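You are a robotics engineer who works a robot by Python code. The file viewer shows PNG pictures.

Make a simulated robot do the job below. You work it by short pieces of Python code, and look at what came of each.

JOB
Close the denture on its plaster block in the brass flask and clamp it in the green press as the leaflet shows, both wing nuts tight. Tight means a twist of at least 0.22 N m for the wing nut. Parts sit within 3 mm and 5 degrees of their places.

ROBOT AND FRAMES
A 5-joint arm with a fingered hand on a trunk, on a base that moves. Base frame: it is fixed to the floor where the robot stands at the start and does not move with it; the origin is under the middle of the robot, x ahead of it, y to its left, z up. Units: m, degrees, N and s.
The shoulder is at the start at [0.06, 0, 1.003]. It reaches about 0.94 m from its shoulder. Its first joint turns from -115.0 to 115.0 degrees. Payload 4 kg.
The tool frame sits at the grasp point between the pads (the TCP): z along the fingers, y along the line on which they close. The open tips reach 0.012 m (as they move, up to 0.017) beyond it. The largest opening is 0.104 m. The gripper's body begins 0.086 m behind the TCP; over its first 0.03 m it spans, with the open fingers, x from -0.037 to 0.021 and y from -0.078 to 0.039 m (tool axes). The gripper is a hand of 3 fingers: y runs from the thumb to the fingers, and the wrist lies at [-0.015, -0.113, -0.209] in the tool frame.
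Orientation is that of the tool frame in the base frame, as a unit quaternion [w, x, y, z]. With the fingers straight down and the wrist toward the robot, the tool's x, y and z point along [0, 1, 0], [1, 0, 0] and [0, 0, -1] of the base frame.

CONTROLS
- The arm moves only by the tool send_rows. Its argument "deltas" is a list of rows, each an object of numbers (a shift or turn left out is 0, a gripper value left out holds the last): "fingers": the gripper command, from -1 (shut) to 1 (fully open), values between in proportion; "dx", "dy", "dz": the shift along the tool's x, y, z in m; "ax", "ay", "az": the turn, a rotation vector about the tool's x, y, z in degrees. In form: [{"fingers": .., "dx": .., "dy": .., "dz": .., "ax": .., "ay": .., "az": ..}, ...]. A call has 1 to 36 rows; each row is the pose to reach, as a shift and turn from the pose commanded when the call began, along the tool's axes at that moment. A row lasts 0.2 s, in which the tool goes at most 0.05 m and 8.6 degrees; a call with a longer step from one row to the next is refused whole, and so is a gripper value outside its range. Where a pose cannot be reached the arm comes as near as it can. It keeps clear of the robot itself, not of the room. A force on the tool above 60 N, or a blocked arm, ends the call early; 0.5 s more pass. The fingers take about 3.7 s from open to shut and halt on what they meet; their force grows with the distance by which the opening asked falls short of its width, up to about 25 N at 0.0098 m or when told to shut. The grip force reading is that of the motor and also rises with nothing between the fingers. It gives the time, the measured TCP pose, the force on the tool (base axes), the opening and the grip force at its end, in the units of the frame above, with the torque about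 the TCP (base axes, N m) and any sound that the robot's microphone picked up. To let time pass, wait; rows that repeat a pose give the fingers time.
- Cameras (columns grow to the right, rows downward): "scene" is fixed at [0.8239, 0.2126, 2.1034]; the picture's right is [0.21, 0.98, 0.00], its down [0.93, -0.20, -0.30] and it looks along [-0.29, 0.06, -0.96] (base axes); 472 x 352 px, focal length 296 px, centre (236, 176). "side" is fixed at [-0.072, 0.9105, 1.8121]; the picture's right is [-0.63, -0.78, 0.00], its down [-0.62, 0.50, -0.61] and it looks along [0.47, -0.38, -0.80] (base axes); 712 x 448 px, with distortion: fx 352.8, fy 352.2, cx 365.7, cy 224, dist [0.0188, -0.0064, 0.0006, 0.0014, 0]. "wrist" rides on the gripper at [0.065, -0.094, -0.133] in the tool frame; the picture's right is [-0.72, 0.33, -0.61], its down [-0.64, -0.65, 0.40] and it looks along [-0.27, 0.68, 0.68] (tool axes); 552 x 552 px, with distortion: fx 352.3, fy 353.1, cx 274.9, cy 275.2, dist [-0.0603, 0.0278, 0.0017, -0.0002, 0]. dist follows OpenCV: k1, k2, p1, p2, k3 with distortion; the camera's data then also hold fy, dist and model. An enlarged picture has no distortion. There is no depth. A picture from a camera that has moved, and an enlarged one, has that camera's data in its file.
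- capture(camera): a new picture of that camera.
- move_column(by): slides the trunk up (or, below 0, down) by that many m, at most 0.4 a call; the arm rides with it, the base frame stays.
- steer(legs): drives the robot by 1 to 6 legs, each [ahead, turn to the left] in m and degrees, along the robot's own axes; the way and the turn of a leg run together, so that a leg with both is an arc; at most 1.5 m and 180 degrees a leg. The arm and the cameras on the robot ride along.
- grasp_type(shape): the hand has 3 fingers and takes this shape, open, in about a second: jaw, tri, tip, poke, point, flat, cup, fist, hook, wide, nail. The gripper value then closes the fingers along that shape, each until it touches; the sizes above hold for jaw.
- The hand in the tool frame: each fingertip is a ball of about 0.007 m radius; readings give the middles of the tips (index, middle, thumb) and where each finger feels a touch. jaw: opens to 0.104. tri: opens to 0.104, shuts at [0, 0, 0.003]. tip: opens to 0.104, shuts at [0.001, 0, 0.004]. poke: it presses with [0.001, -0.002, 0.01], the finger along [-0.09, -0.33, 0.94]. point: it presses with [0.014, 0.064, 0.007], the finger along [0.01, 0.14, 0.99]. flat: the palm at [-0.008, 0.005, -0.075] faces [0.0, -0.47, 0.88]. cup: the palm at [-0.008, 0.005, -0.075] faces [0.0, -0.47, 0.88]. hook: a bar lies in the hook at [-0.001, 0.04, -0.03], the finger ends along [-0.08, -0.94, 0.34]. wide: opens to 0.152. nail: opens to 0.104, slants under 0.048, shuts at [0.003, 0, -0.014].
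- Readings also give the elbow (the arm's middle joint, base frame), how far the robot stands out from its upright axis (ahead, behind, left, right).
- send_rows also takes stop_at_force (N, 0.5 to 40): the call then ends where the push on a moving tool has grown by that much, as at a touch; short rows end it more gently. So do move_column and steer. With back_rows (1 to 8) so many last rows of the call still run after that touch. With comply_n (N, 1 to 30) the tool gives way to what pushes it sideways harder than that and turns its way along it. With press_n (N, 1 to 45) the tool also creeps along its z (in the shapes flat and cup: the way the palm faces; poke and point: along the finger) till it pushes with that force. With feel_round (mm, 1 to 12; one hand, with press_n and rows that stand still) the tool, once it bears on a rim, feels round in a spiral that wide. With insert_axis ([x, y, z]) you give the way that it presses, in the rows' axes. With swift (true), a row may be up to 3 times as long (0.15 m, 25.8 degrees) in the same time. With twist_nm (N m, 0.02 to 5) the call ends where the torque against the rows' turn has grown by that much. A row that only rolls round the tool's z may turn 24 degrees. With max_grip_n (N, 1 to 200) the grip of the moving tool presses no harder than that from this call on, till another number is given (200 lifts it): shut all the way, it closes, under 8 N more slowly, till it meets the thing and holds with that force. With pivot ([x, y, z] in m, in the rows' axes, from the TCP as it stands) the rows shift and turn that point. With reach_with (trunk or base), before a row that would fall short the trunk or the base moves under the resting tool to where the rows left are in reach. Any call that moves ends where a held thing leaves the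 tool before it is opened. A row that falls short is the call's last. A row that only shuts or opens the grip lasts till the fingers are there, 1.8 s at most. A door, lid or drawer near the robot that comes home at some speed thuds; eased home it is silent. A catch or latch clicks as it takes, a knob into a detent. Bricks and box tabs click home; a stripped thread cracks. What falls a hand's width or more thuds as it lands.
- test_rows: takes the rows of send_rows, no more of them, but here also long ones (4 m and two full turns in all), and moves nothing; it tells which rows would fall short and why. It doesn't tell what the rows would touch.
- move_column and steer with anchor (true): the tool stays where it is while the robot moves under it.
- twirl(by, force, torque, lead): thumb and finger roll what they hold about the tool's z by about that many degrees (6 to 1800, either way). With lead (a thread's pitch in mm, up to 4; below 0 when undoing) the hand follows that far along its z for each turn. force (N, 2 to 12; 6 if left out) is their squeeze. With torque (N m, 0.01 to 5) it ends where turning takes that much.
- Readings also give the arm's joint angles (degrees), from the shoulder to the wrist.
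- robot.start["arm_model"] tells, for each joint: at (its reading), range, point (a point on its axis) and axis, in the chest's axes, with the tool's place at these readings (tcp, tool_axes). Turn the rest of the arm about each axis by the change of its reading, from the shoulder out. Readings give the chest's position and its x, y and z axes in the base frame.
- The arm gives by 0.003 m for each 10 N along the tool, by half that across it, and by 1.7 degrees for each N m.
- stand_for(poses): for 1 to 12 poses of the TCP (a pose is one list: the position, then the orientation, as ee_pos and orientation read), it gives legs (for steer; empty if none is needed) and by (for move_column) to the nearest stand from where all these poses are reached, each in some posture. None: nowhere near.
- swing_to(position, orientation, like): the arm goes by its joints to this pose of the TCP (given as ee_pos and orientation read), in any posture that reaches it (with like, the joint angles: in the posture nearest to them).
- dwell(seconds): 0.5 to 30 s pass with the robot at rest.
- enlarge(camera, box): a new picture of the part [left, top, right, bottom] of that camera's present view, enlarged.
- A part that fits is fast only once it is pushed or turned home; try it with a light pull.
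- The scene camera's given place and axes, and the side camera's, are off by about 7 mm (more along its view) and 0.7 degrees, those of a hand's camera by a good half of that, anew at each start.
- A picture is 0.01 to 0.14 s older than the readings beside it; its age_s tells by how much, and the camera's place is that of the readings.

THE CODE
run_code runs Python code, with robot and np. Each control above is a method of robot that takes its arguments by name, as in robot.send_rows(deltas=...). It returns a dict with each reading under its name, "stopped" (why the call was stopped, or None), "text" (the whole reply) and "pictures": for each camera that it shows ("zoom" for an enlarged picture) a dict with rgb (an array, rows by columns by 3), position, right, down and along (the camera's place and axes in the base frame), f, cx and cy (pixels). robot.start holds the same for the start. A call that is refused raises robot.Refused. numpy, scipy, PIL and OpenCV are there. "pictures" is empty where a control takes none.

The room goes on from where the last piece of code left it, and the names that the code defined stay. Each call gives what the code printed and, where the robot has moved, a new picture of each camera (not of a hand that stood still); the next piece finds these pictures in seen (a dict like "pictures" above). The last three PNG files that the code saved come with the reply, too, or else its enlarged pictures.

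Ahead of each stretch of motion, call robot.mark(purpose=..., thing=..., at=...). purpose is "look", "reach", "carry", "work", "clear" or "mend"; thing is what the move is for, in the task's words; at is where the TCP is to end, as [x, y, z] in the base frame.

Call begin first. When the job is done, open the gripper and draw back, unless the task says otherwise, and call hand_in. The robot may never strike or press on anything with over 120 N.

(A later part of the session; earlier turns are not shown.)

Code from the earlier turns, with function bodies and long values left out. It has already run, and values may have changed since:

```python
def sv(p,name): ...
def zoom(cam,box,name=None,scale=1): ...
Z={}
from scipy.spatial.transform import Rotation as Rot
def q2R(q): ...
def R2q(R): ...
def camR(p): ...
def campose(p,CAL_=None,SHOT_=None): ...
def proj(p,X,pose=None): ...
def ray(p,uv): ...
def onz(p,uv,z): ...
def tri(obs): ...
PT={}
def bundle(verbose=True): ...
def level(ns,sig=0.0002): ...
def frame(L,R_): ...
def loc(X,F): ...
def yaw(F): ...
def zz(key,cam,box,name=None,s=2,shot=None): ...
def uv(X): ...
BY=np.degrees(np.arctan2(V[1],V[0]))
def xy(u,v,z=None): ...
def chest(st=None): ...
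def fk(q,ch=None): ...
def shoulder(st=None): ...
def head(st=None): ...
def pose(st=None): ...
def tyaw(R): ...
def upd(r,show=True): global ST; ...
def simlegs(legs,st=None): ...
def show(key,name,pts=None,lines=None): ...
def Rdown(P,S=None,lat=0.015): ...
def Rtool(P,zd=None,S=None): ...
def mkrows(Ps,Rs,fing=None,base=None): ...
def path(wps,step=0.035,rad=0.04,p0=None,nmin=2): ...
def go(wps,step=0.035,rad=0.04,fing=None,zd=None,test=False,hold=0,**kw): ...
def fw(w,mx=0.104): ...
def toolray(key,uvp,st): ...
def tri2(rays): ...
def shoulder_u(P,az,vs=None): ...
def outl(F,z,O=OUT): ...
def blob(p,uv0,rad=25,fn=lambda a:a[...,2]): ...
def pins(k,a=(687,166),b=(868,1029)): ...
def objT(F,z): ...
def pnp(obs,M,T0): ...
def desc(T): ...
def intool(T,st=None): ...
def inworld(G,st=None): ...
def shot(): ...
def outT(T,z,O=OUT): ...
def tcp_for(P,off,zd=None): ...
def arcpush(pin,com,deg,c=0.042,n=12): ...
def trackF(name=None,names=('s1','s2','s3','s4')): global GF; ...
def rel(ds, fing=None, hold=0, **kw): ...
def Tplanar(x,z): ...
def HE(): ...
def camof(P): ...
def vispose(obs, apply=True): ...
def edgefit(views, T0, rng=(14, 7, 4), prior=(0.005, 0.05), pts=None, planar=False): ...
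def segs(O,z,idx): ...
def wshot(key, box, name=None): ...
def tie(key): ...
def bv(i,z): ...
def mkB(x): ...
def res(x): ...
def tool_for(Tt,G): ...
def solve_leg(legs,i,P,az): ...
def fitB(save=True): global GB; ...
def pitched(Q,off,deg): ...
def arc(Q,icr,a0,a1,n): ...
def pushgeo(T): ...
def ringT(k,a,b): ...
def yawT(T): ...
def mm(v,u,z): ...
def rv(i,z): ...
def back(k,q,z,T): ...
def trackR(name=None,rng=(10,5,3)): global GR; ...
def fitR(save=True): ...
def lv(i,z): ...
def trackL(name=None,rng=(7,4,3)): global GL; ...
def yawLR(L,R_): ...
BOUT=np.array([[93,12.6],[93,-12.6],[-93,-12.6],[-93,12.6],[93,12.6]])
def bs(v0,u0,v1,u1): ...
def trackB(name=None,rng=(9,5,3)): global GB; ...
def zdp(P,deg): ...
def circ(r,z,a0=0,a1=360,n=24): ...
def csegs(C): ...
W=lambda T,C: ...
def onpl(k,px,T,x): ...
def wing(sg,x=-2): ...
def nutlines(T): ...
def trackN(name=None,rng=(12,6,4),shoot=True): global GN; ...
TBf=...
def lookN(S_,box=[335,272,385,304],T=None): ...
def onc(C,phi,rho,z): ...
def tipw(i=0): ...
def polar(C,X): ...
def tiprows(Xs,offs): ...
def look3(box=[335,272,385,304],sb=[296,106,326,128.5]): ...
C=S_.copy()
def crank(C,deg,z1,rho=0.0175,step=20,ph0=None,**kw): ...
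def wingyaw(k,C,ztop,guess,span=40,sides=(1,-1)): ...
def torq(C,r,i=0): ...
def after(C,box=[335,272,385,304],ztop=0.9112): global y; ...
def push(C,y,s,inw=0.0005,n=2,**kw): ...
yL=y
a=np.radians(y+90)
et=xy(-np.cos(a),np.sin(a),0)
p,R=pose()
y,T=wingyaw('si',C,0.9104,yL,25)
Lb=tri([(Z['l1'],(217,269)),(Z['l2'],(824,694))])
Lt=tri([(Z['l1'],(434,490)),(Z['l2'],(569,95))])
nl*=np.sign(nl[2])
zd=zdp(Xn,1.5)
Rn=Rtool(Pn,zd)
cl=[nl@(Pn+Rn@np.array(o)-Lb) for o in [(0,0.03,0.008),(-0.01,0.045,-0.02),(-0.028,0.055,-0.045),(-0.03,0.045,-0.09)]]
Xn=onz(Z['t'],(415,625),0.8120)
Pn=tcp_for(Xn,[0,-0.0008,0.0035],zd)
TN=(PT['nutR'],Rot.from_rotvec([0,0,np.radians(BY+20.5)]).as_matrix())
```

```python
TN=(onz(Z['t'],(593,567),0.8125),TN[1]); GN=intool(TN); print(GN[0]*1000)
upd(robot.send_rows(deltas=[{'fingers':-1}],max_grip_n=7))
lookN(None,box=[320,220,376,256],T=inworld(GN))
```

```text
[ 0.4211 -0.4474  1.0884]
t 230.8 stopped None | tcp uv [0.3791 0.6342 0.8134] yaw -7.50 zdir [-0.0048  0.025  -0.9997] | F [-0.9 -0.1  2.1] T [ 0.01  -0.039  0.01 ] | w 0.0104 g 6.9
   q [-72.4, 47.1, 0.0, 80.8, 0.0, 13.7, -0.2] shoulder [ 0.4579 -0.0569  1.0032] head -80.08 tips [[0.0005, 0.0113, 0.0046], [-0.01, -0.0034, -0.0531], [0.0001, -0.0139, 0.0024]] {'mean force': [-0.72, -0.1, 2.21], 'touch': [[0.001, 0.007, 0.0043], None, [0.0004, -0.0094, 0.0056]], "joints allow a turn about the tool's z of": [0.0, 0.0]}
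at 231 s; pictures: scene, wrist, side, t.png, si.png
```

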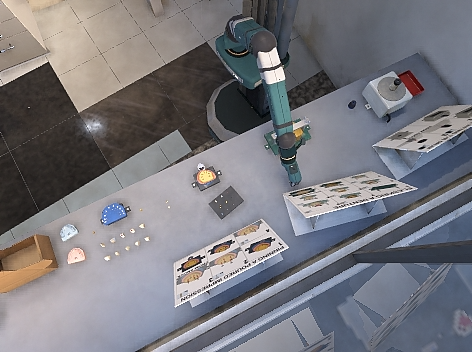

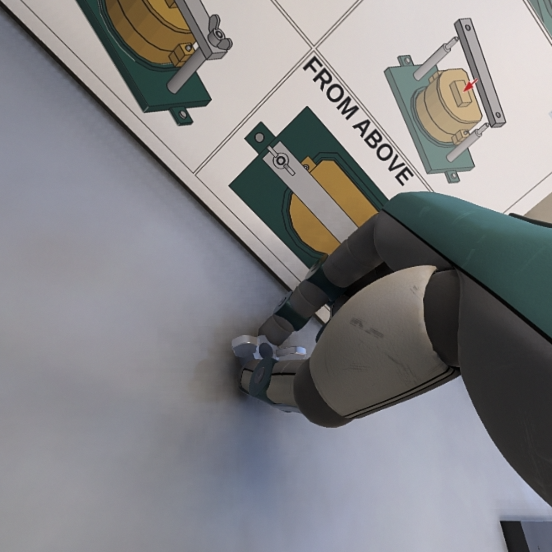

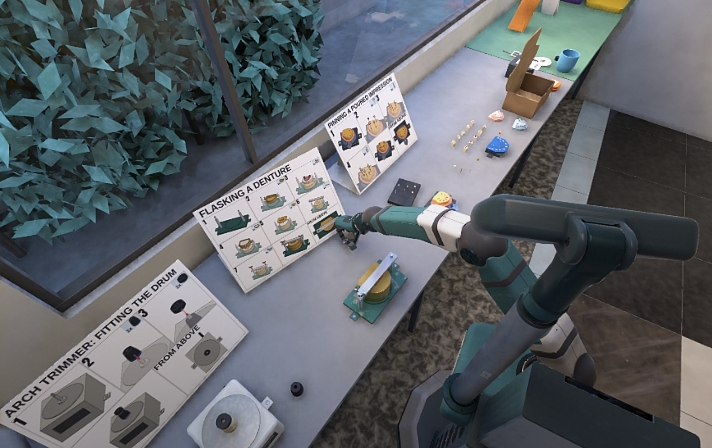

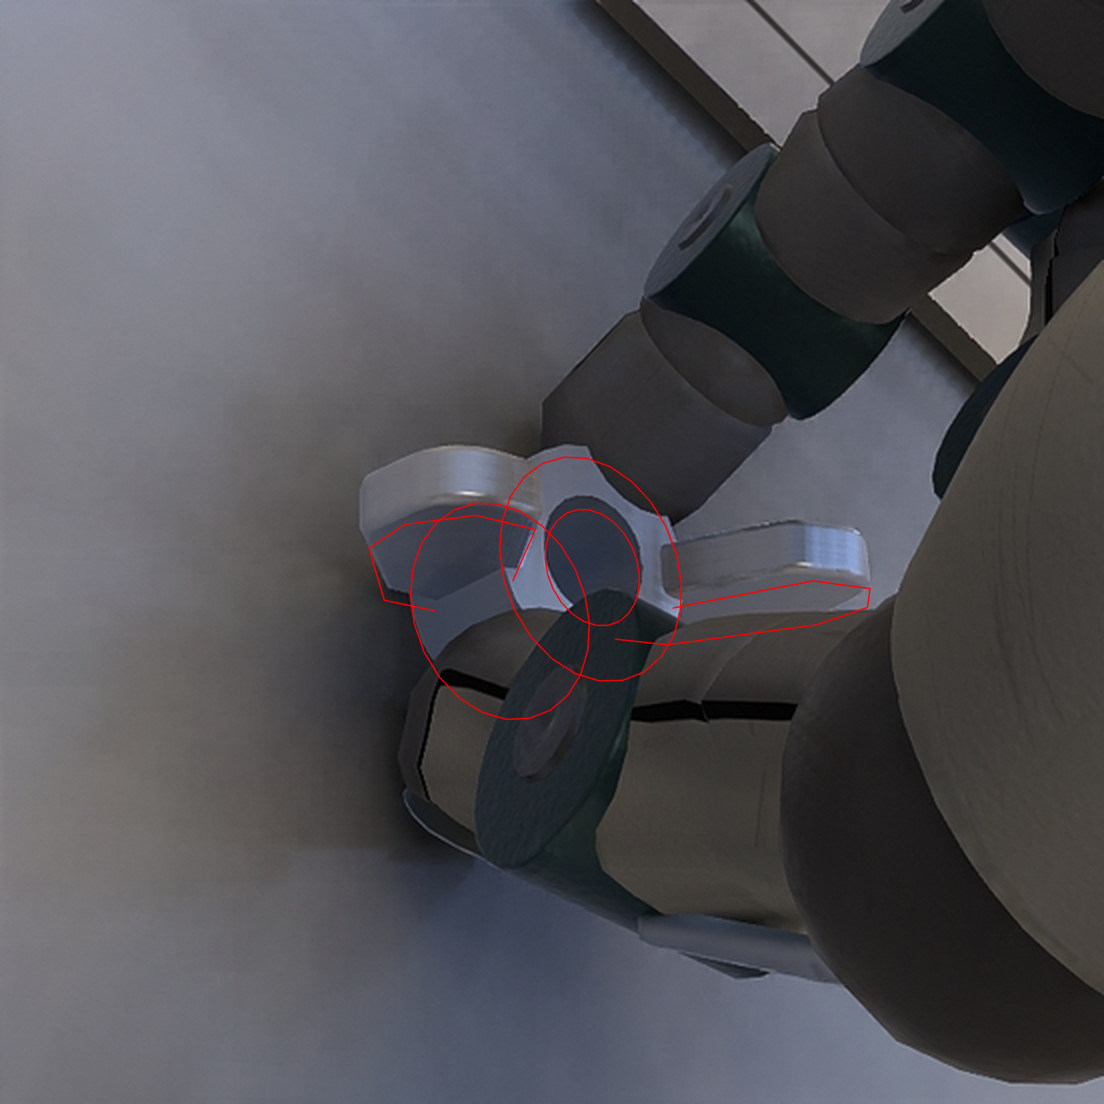

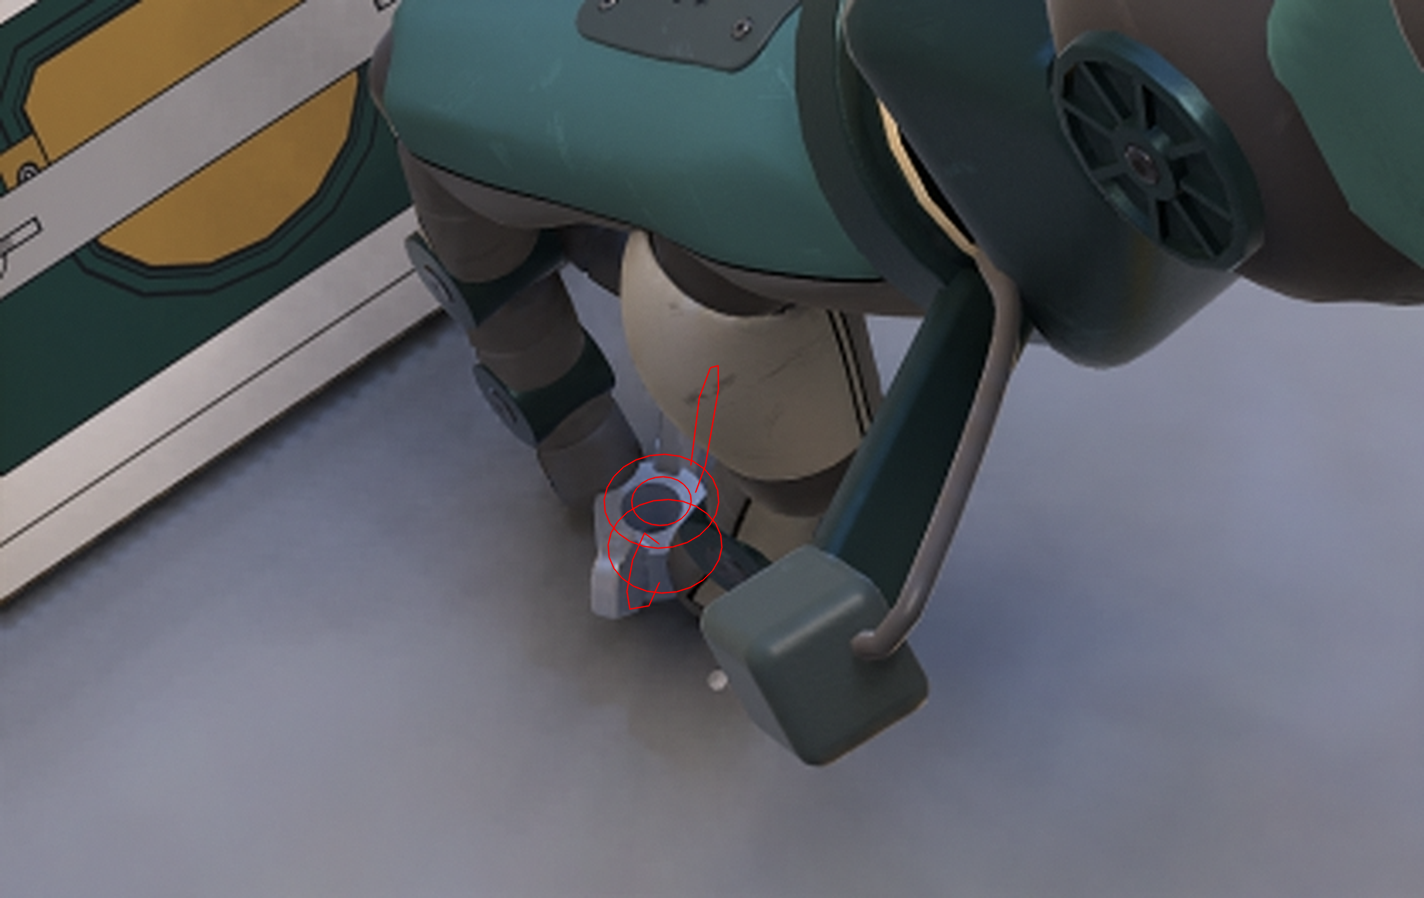

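```python
TN=(onz(Z['t'],(594,555),0.8125),TN[1]); GN=intool(TN); print(GN[0]*1000)
p,R=pose(); S_=PT['studR']; Ph=tcp_for(S_+[0,0,0.011+0.005],GN[0],R[:,2]); print(uv(Ph))
robot.mark(purpose='carry',thing='right wing nut',at=(Ph-[0,0,0.012]).tolist())
rel([xy(0,-z*0.1,z) for z in (0.003,0.008,0.016,0.026)])
lookN(None,box=[320,216,376,252],T=inworld(GN))
```

```text
[0.8077 0.2646 0.9058]
[0.3904 0.4404 0.9285]
t 232.1 stopped None | tcp uv [0.3788 0.6314 0.8379] yaw -7.66 zdir [-0.0053  0.0278 -0.9996] | F [ 0.5 -0.1 -0.4] T [-0.036 -0.019 -0.01 ] | w 0.0104 g 7.0
   q [-72.3, 44.2, 0.0, 81.4, 0.0, 15.8, -0.2] shoulder [ 0.4579 -0.0568  1.0032] head -80.08 tips [[0.0005, 0.0113, 0.0046], [-0.0085, -0.0033, -0.058], [0.0001, -0.0139, 0.0024]] {'touch': [[0.0014, 0.0072, 0.0041], None, [0.0012, -0.0081, 0.0035]], "joints allow a turn about the tool's z of": [0.0, 0.0]}
at 232 s; pictures: scene, wrist, side, t.png, si.png
```

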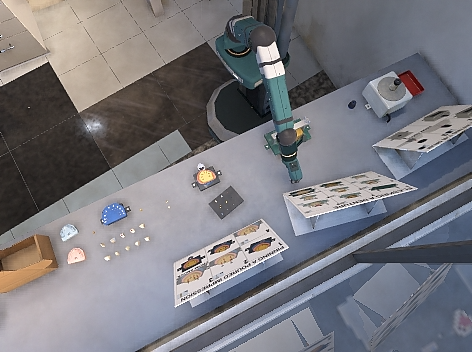

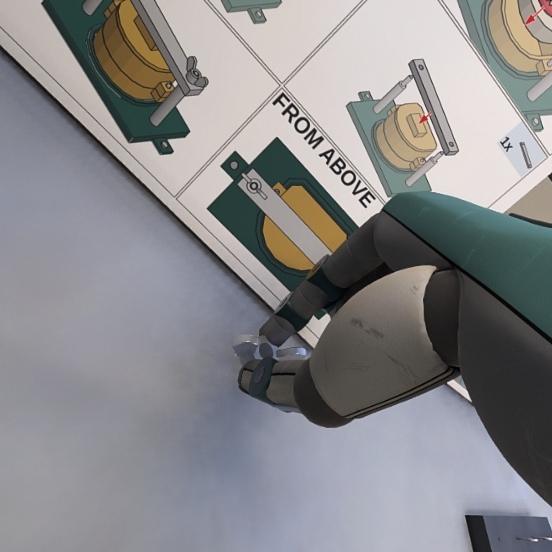

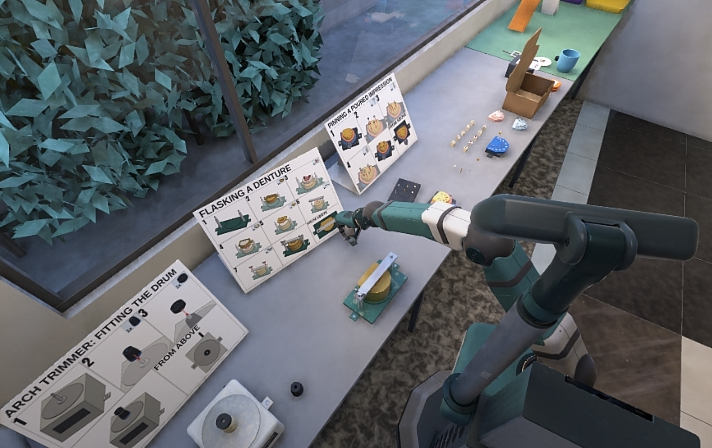

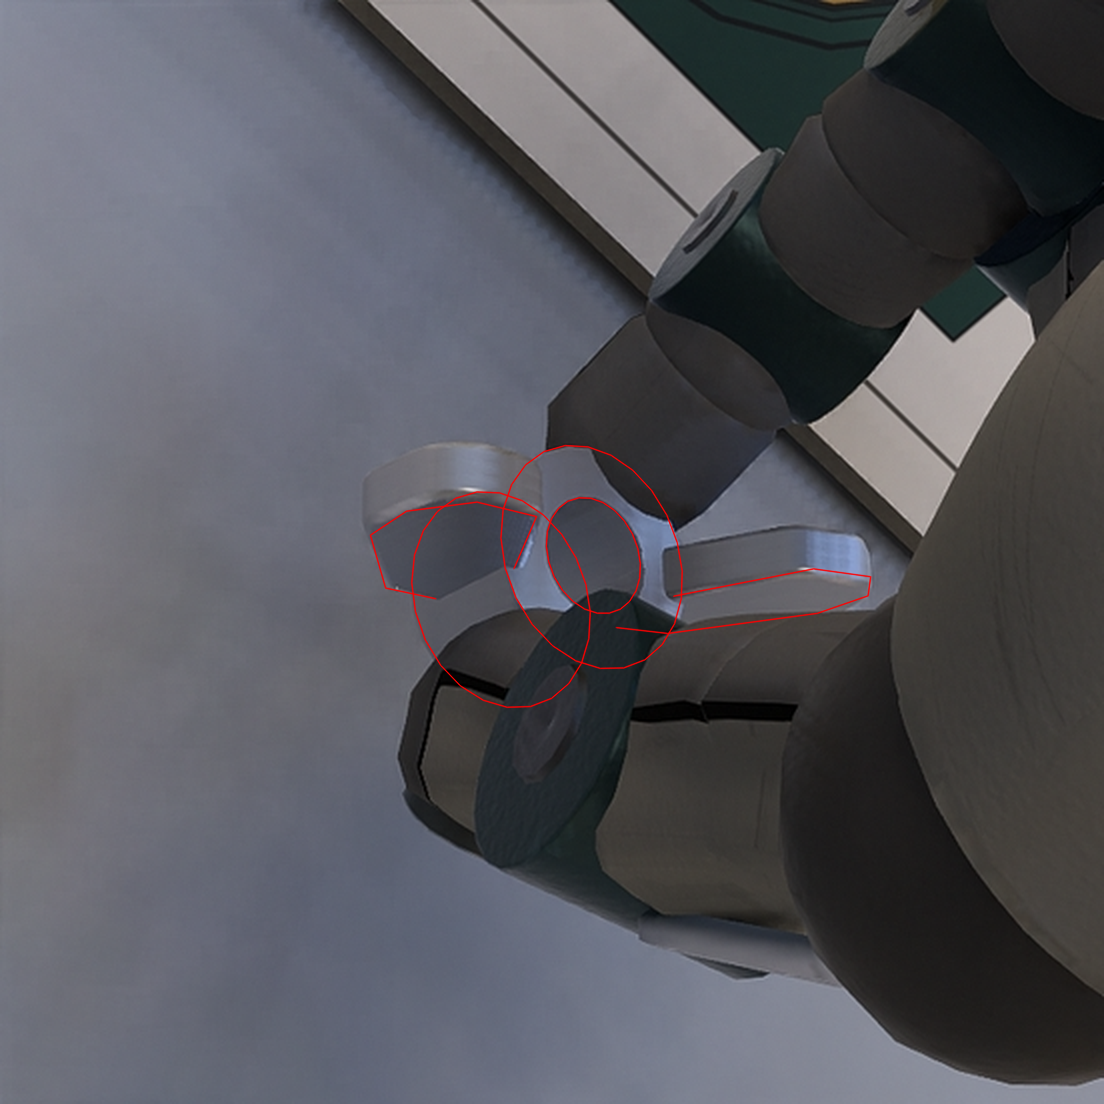

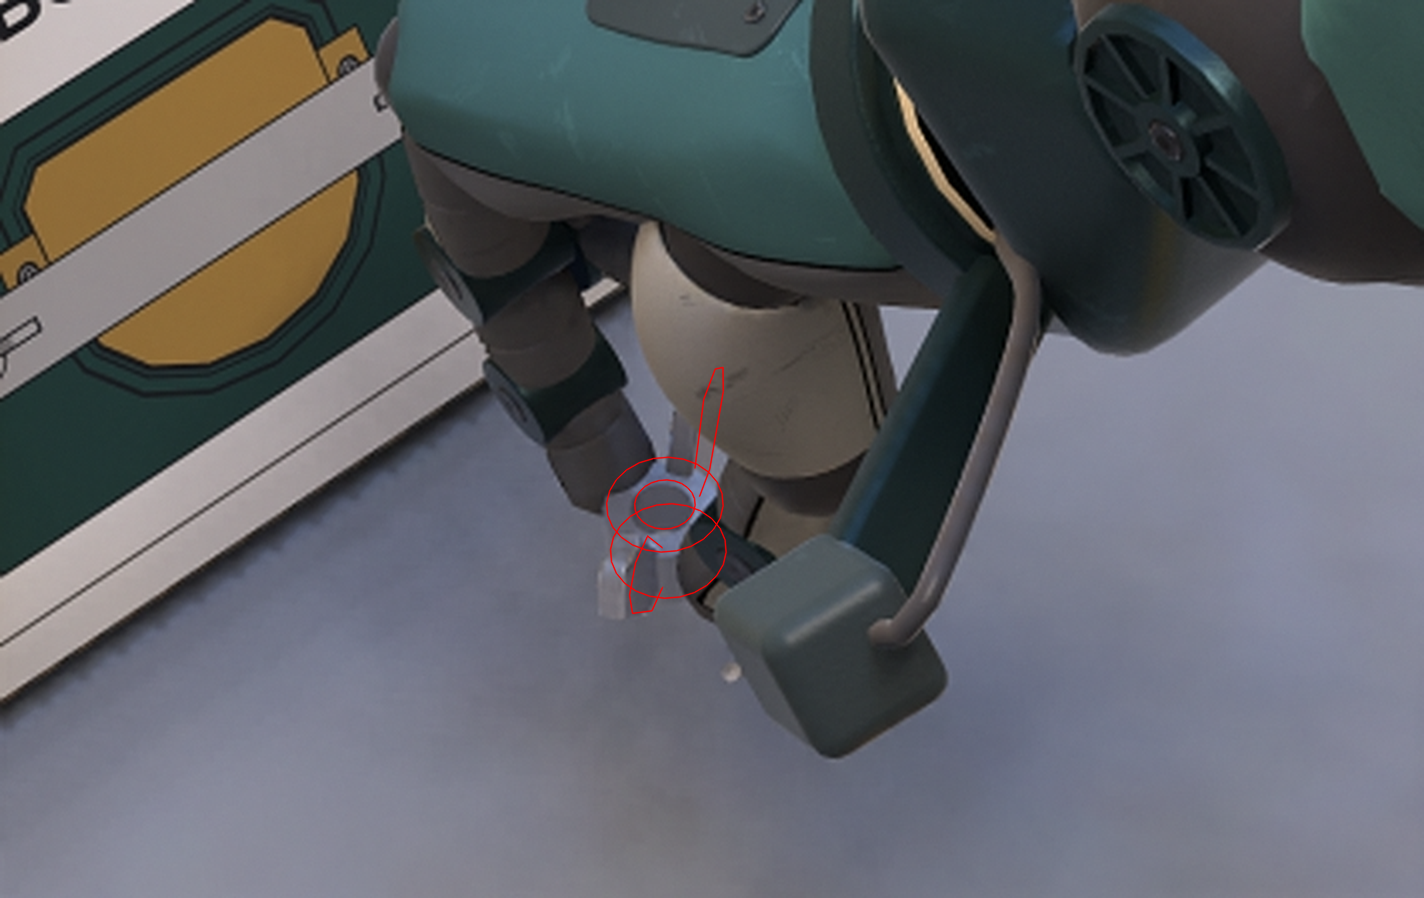

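```python
p,R=pose()
Ps=path([xy(0.386,0.52,0.945),Ph+[0,0,0.012],Ph],step=0.022,rad=0.03); print(len(Ps))
rel([P-p for P in Ps],hold=1)
T=inworld(GN); print(desc(T))
RB=[366,238,416,270]
wshot('t',[180,270,340,430]); zz('si','side',RB); zz('sc','scene',[262,121,292,143.5],None,3)
for k in ['t','si','sc']: show(k,k+'.png',{'s':S_},nutlines(T)[:3]+[outT(TBf,0,BOUT),S_+circ(4,-11)])
```

```text
13
t 235.1 stopped None | tcp uv [0.39   0.4394 0.929 ] yaw -9.52 zdir [-0.0058  0.0277 -0.9996] | F [-0.7 -0.6 -0.7] T [-0.036  0.022  0.   ] | w 0.0104 g 6.8
   q [-70.7, 8.3, 0.0, 121.5, 0.0, 11.6, -0.1] shoulder [ 0.4579 -0.0571  1.0032] head -80.08 tips [[0.0005, 0.0113, 0.0046], [-0.0085, -0.0033, -0.058], [0.0001, -0.0139, 0.0024]] {'touch': [[0.001, 0.0062, 0.0046], None, [0.0013, -0.0074, 0.0022]], "joints allow a turn about the tool's z of": [0.0, 0.0]}
uv [0.3908 0.4399 0.9281] yaw 18.47 tilt(u,v) [ 0.01 -0.16]
s [460. 604.]; 
s [727. 478.]; 
s [659. 632.];
at 235 s; pictures: scene, wrist, side, t.png, si.png, sc.png
```

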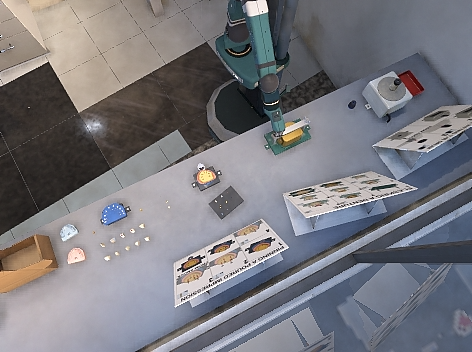

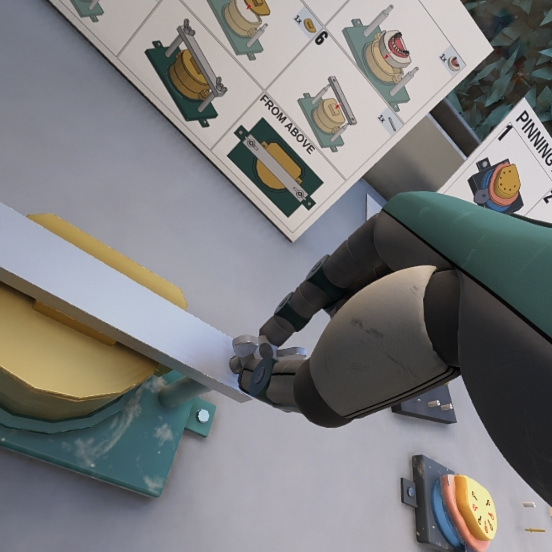

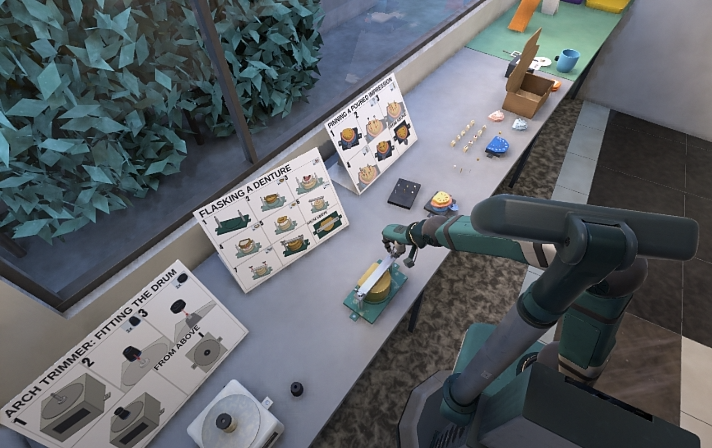

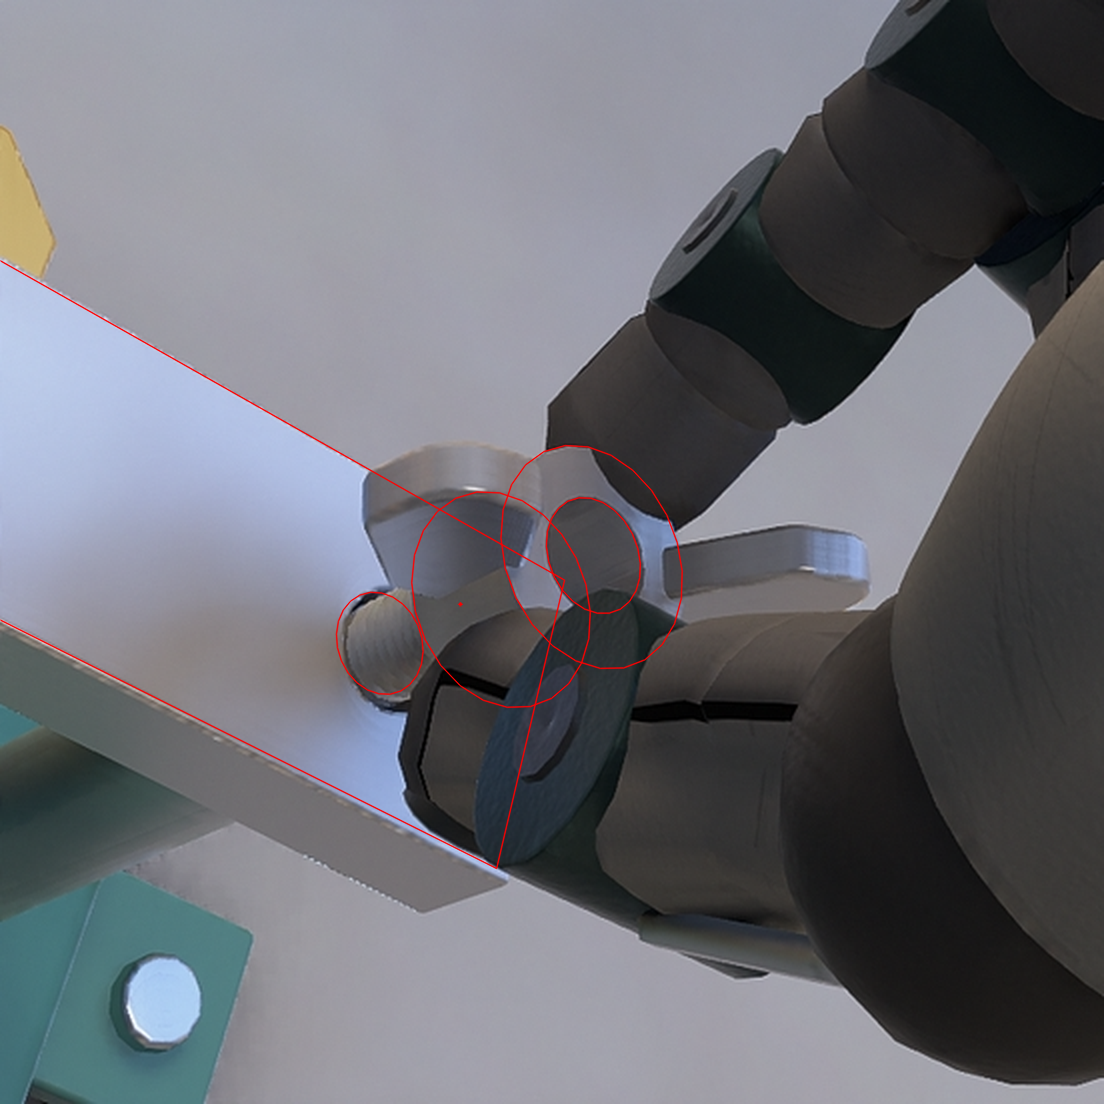

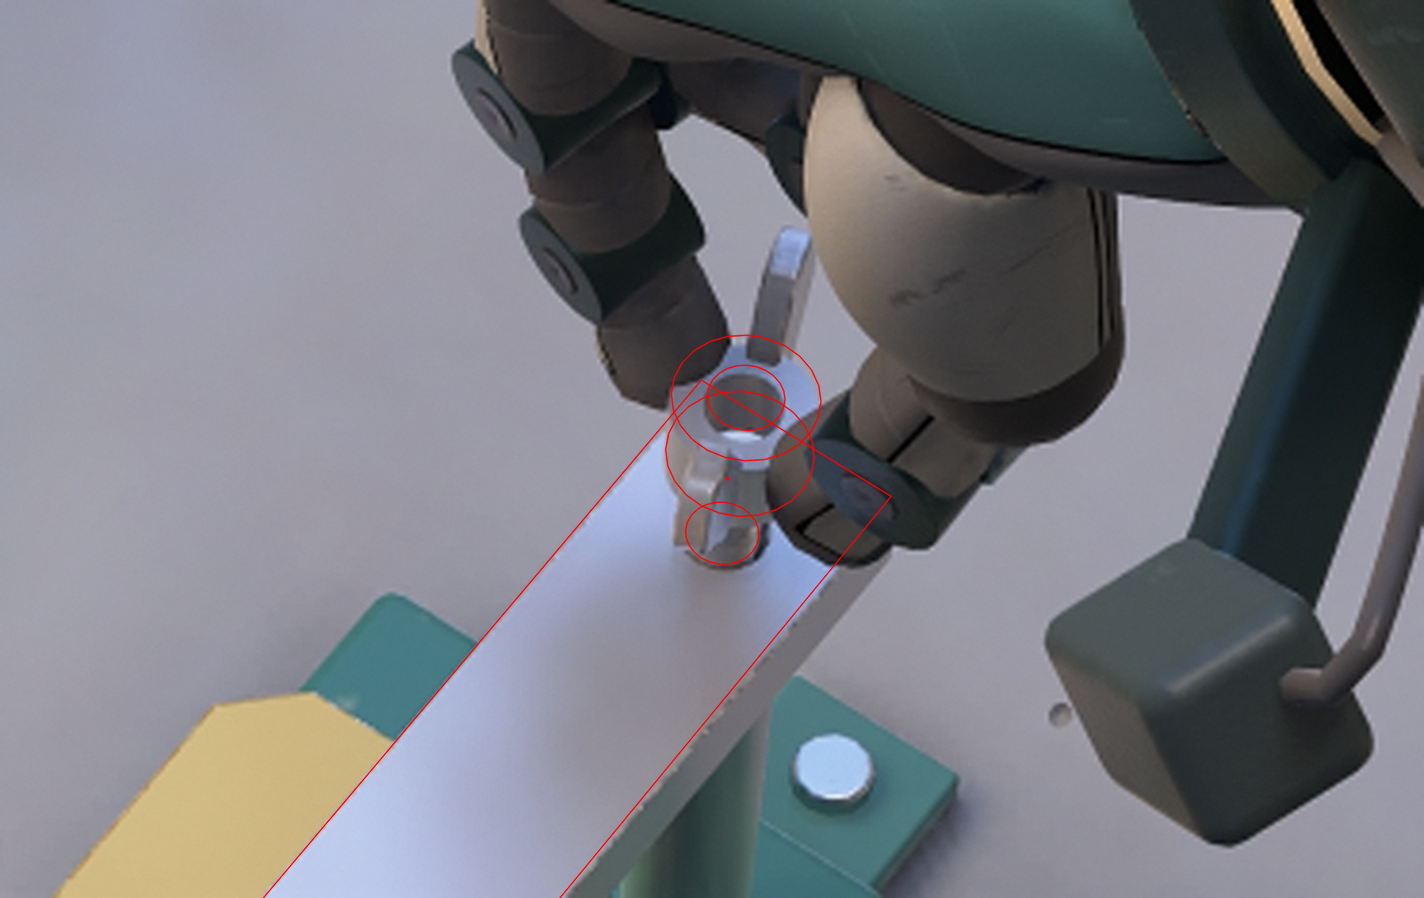

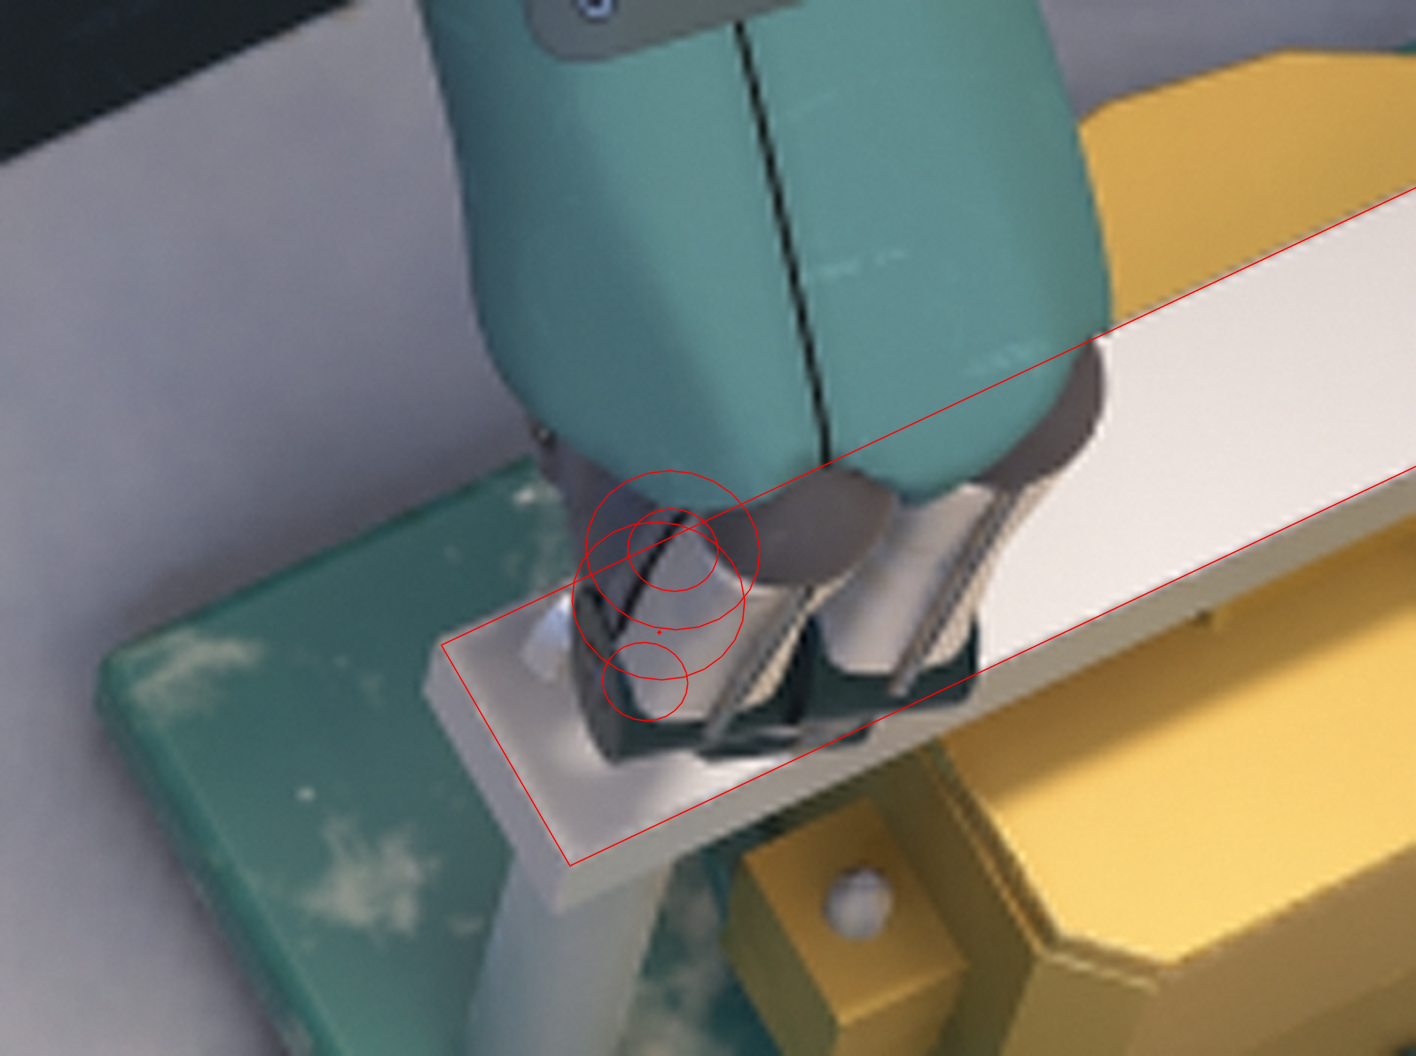

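```python
vispose([('t',PT['scrR'],(162,998)),('t',S_-[0,0,0.011],(389,645))])
X=tri([(Z['t'],(594,555)),(Z['si'],(745,405))]); X2=inworld(GN)[0]; print(uv(X-S_),uv(X2-S_))
d=S_-(X+X2)/2; h=-d[2]; d[2]=0; d+=xy(0,-0.0003,0); print(uv(d),h)
if np.linalg.norm(d)<0.002:
    rel([d+[0,0,-z] for z in np.r_[0.001,0.003,np.linspace(0.005,h-0.003,7)]],stop_at_force=3)
lookN(S_,box=RB,T=inworld(GN)); print(desc(inworld(GN)))
```

```text
vis tcp [0.3908 0.4393 0.9289] yaw -9.39 zdir [-0.004   0.0281 -0.9996] rms 0.81
[ 0.0009 -0.0016  0.0171] [ 0.0004 -0.0011  0.0164]
[-0.0007  0.0011  0.    ] 0.016743396128541255
t 237.7 stopped stopped in row 9: the force on the tool changed by as much as was asked; the commanded pose now lies on the row's line, as far along as the tool got | tcp uv [0.3899 0.4407 0.9168] yaw -9.20 zdir [-0.0068  0.026  -0.9996] | F [-1.8 -0.7  1.2] T [0.019 0.005 0.01 ] | w 0.0105 g 6.7
   q [-70.7, 9.8, 0.0, 122.0, 0.0, 9.7, -0.2] shoulder [ 0.4577 -0.057   1.0032] head -80.09 tips [[0.0005, 0.0113, 0.0046], [-0.0094, -0.0018, -0.0586], [0.0008, -0.0143, 0.0032]] {'touch': [[0.0014, 0.0061, 0.004], None, [0.0015, -0.0077, 0.003]], "joints allow a turn about the tool's z of": [0.0, 0.0], 'stopped in row 9': "the force on the tool changed by as much as was asked; the commanded pose now lies on the row's line, as far along as the tool got"}


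uv [0.3907 0.4412 0.9159] yaw 18.80 tilt(u,v) [ 0.07 -0.07]
at 238 s; pictures: scene, wrist, side, t.png, si.png
```

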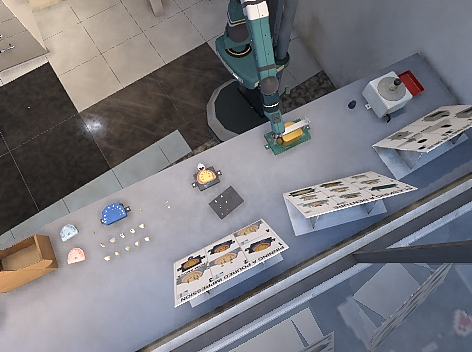

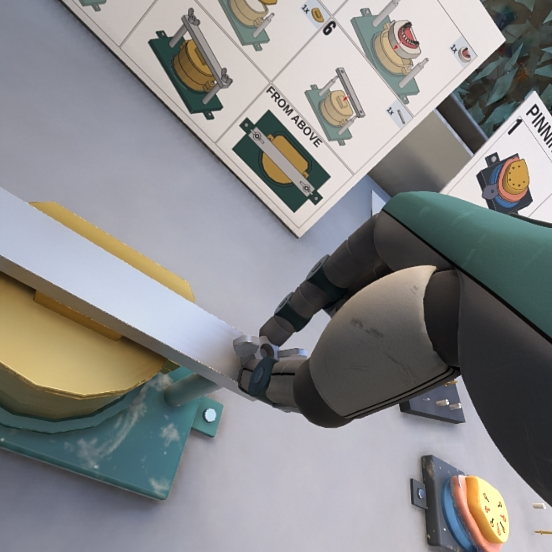

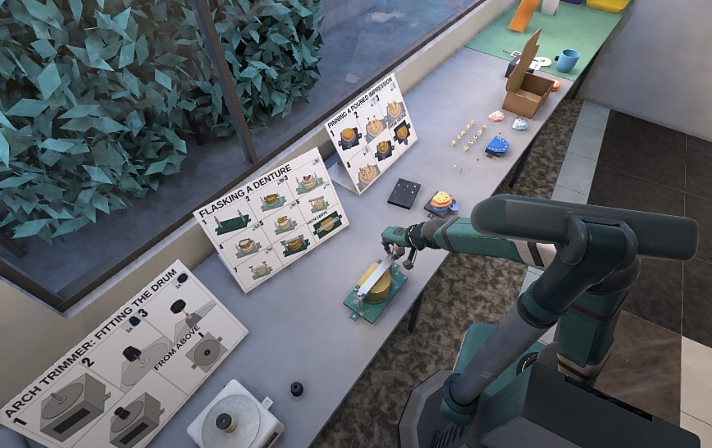

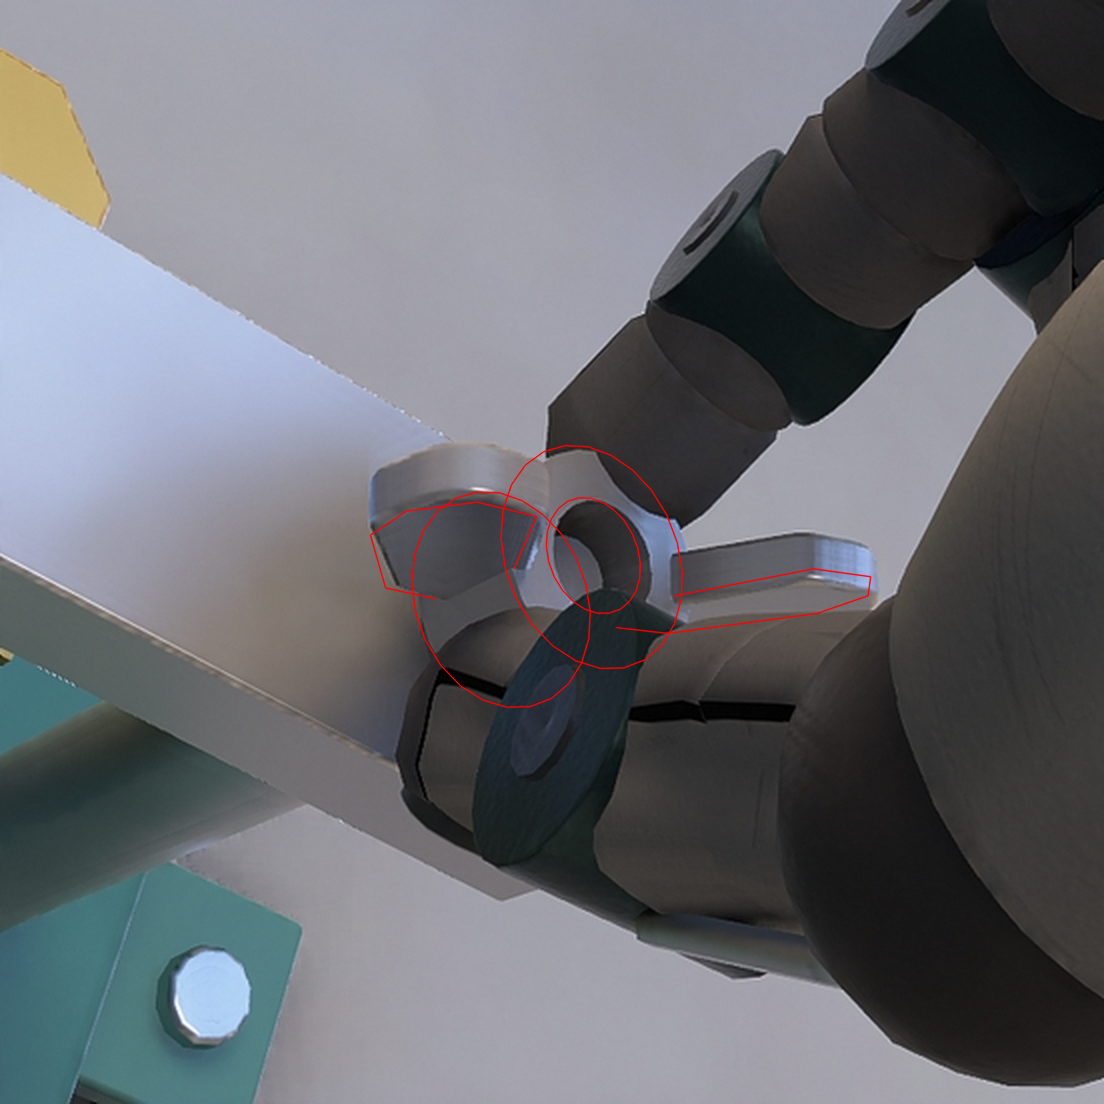

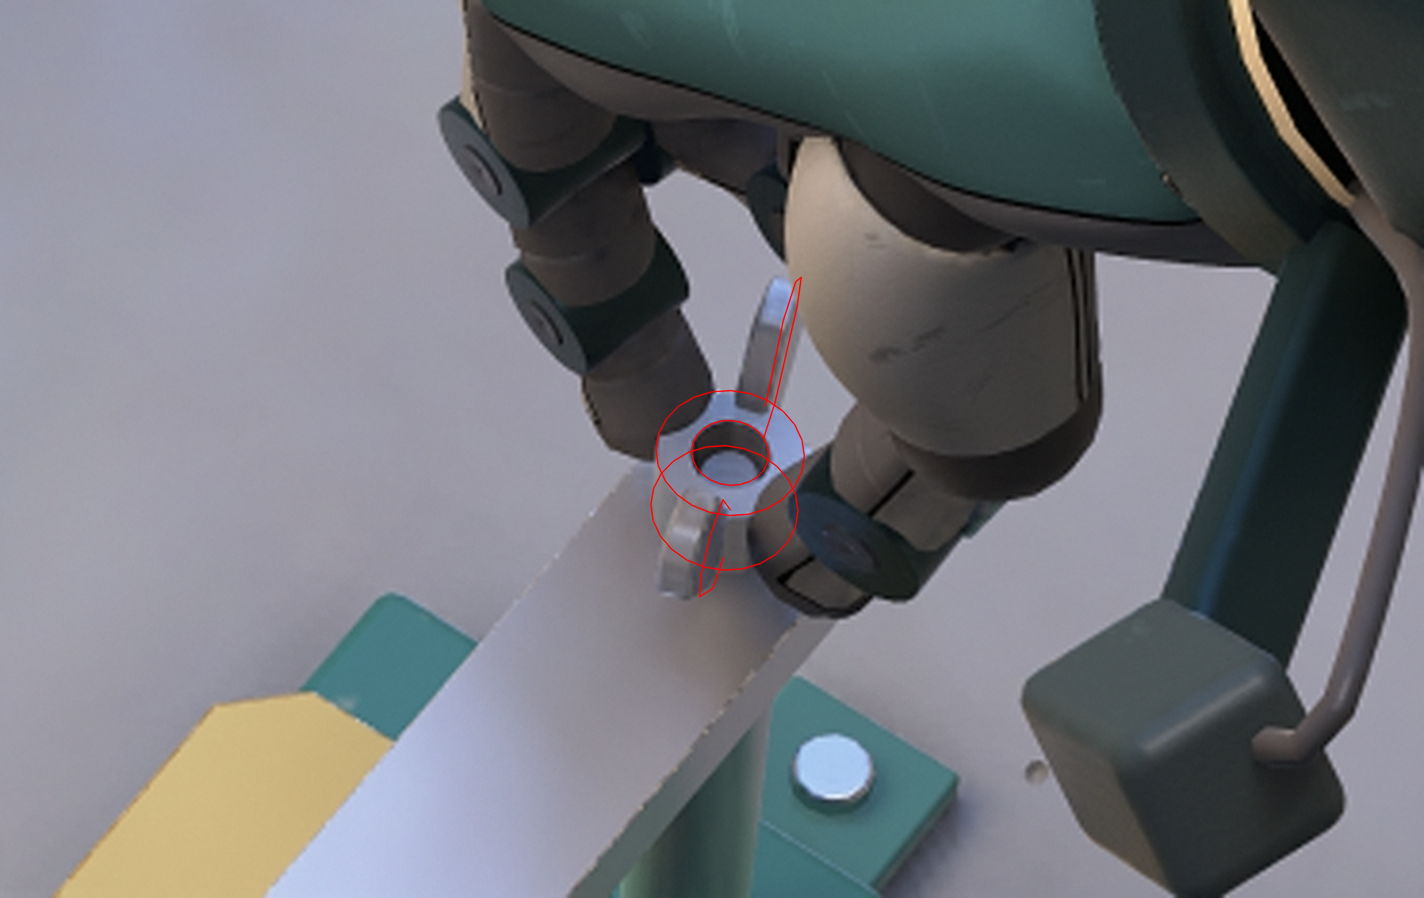

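```python
C=S_.copy(); robot.mark(purpose='work',thing='right wing nut',at=pose()[0].tolist())
ph0,r0=polar(C,tipw()); z0=tipw()[2]; print(ph0,r0,z0)
n=7; ws=np.linspace(0.022,0.055,n+1)[1:]; phs=np.linspace(-9,-32,n+1)[1:]
offs=[(0.0,w/2+0.0068,0.004) for w in ws]; Xs=[onc(C,ph,0.0175,z0+(0.918-z0)*(i+1)/n) for i,ph in enumerate(phs)]
d0=xy(-0.0004,0,-0.0009)
rel([d0,d0,d0*0.9]+tiprows(Xs,offs),fing=[-1,fw(0.018),fw(0.022)]+[fw(w) for w in ws])
print(polar(C,tipw()),tipw()[2])
zz('si','side',RB); y,T=wingyaw('si',C,0.9155,19,25); print('yaw',y); show('si','si0.png',None,nutlines(T)[:3]); yR0=y
r=crank(C,380,0.917,stop_at_force=8,max_grip_n=200); torq(C,r); after(C,RB,0.9143)
```

```text
-12.749330628913002 0.011530977465438255 0.9125029622343116
t 240.6 stopped None | tcp uv [0.3872 0.4222 0.9209] yaw -9.93 zdir [-0.007   0.026  -0.9996] | F [-0.5  0.2 -1.6] T [-0.002  0.01   0.   ] | w 0.0531 g 0.0
   q [-70.1, 6.7, 0.0, 125.2, 0.0, 9.5, -0.2] shoulder [ 0.4579 -0.057   1.0032] head -80.08 tips [[-0.0004, 0.0341, 0.0043], [-0.0082, -0.0046, -0.0474], [0.0003, -0.035, 0.0027]] {"joints allow a turn about the tool's z of": [0.0, 0.0]}
(np.float64(-34.4000291575538), np.float64(0.018156495737459085)) 0.9175157475148094
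yaw 15.5

t 245.6 stopped None | tcp uv [0.3869 0.4178 0.9192] yaw -10.66 zdir [-0.0067  0.0304 -0.9995] | F [2.  0.6 0. ] T [-0.015  0.058  0.1  ] | w 0.0575 g 0.0
   q [-69.6, 6.2, 0.0, 126.1, 0.0, 8.9, 0.1] shoulder [ 0.4581 -0.0567  1.0032] head -80.08 tips [[-0.0004, 0.0376, 0.0044], [-0.0082, -0.0046, -0.0474], [0.0001, -0.0361, 0.0026]] {'touch': [[-0.0029, 0.0324, 0.0041], None, None], "joints allow a turn about the tool's z of": [0.0, 0.0]}
from -33.4 n 19 now [-39.6243   0.0181] 0.916
F [2.01 0.61 0.  ] contact [-57.29     0.0155] 0.9161 torque by touch 0.025 by sensor 0.056
yaw -160.62433085036534
at 246 s; pictures: scene, wrist, side, si0.png, t.png, si.png
```

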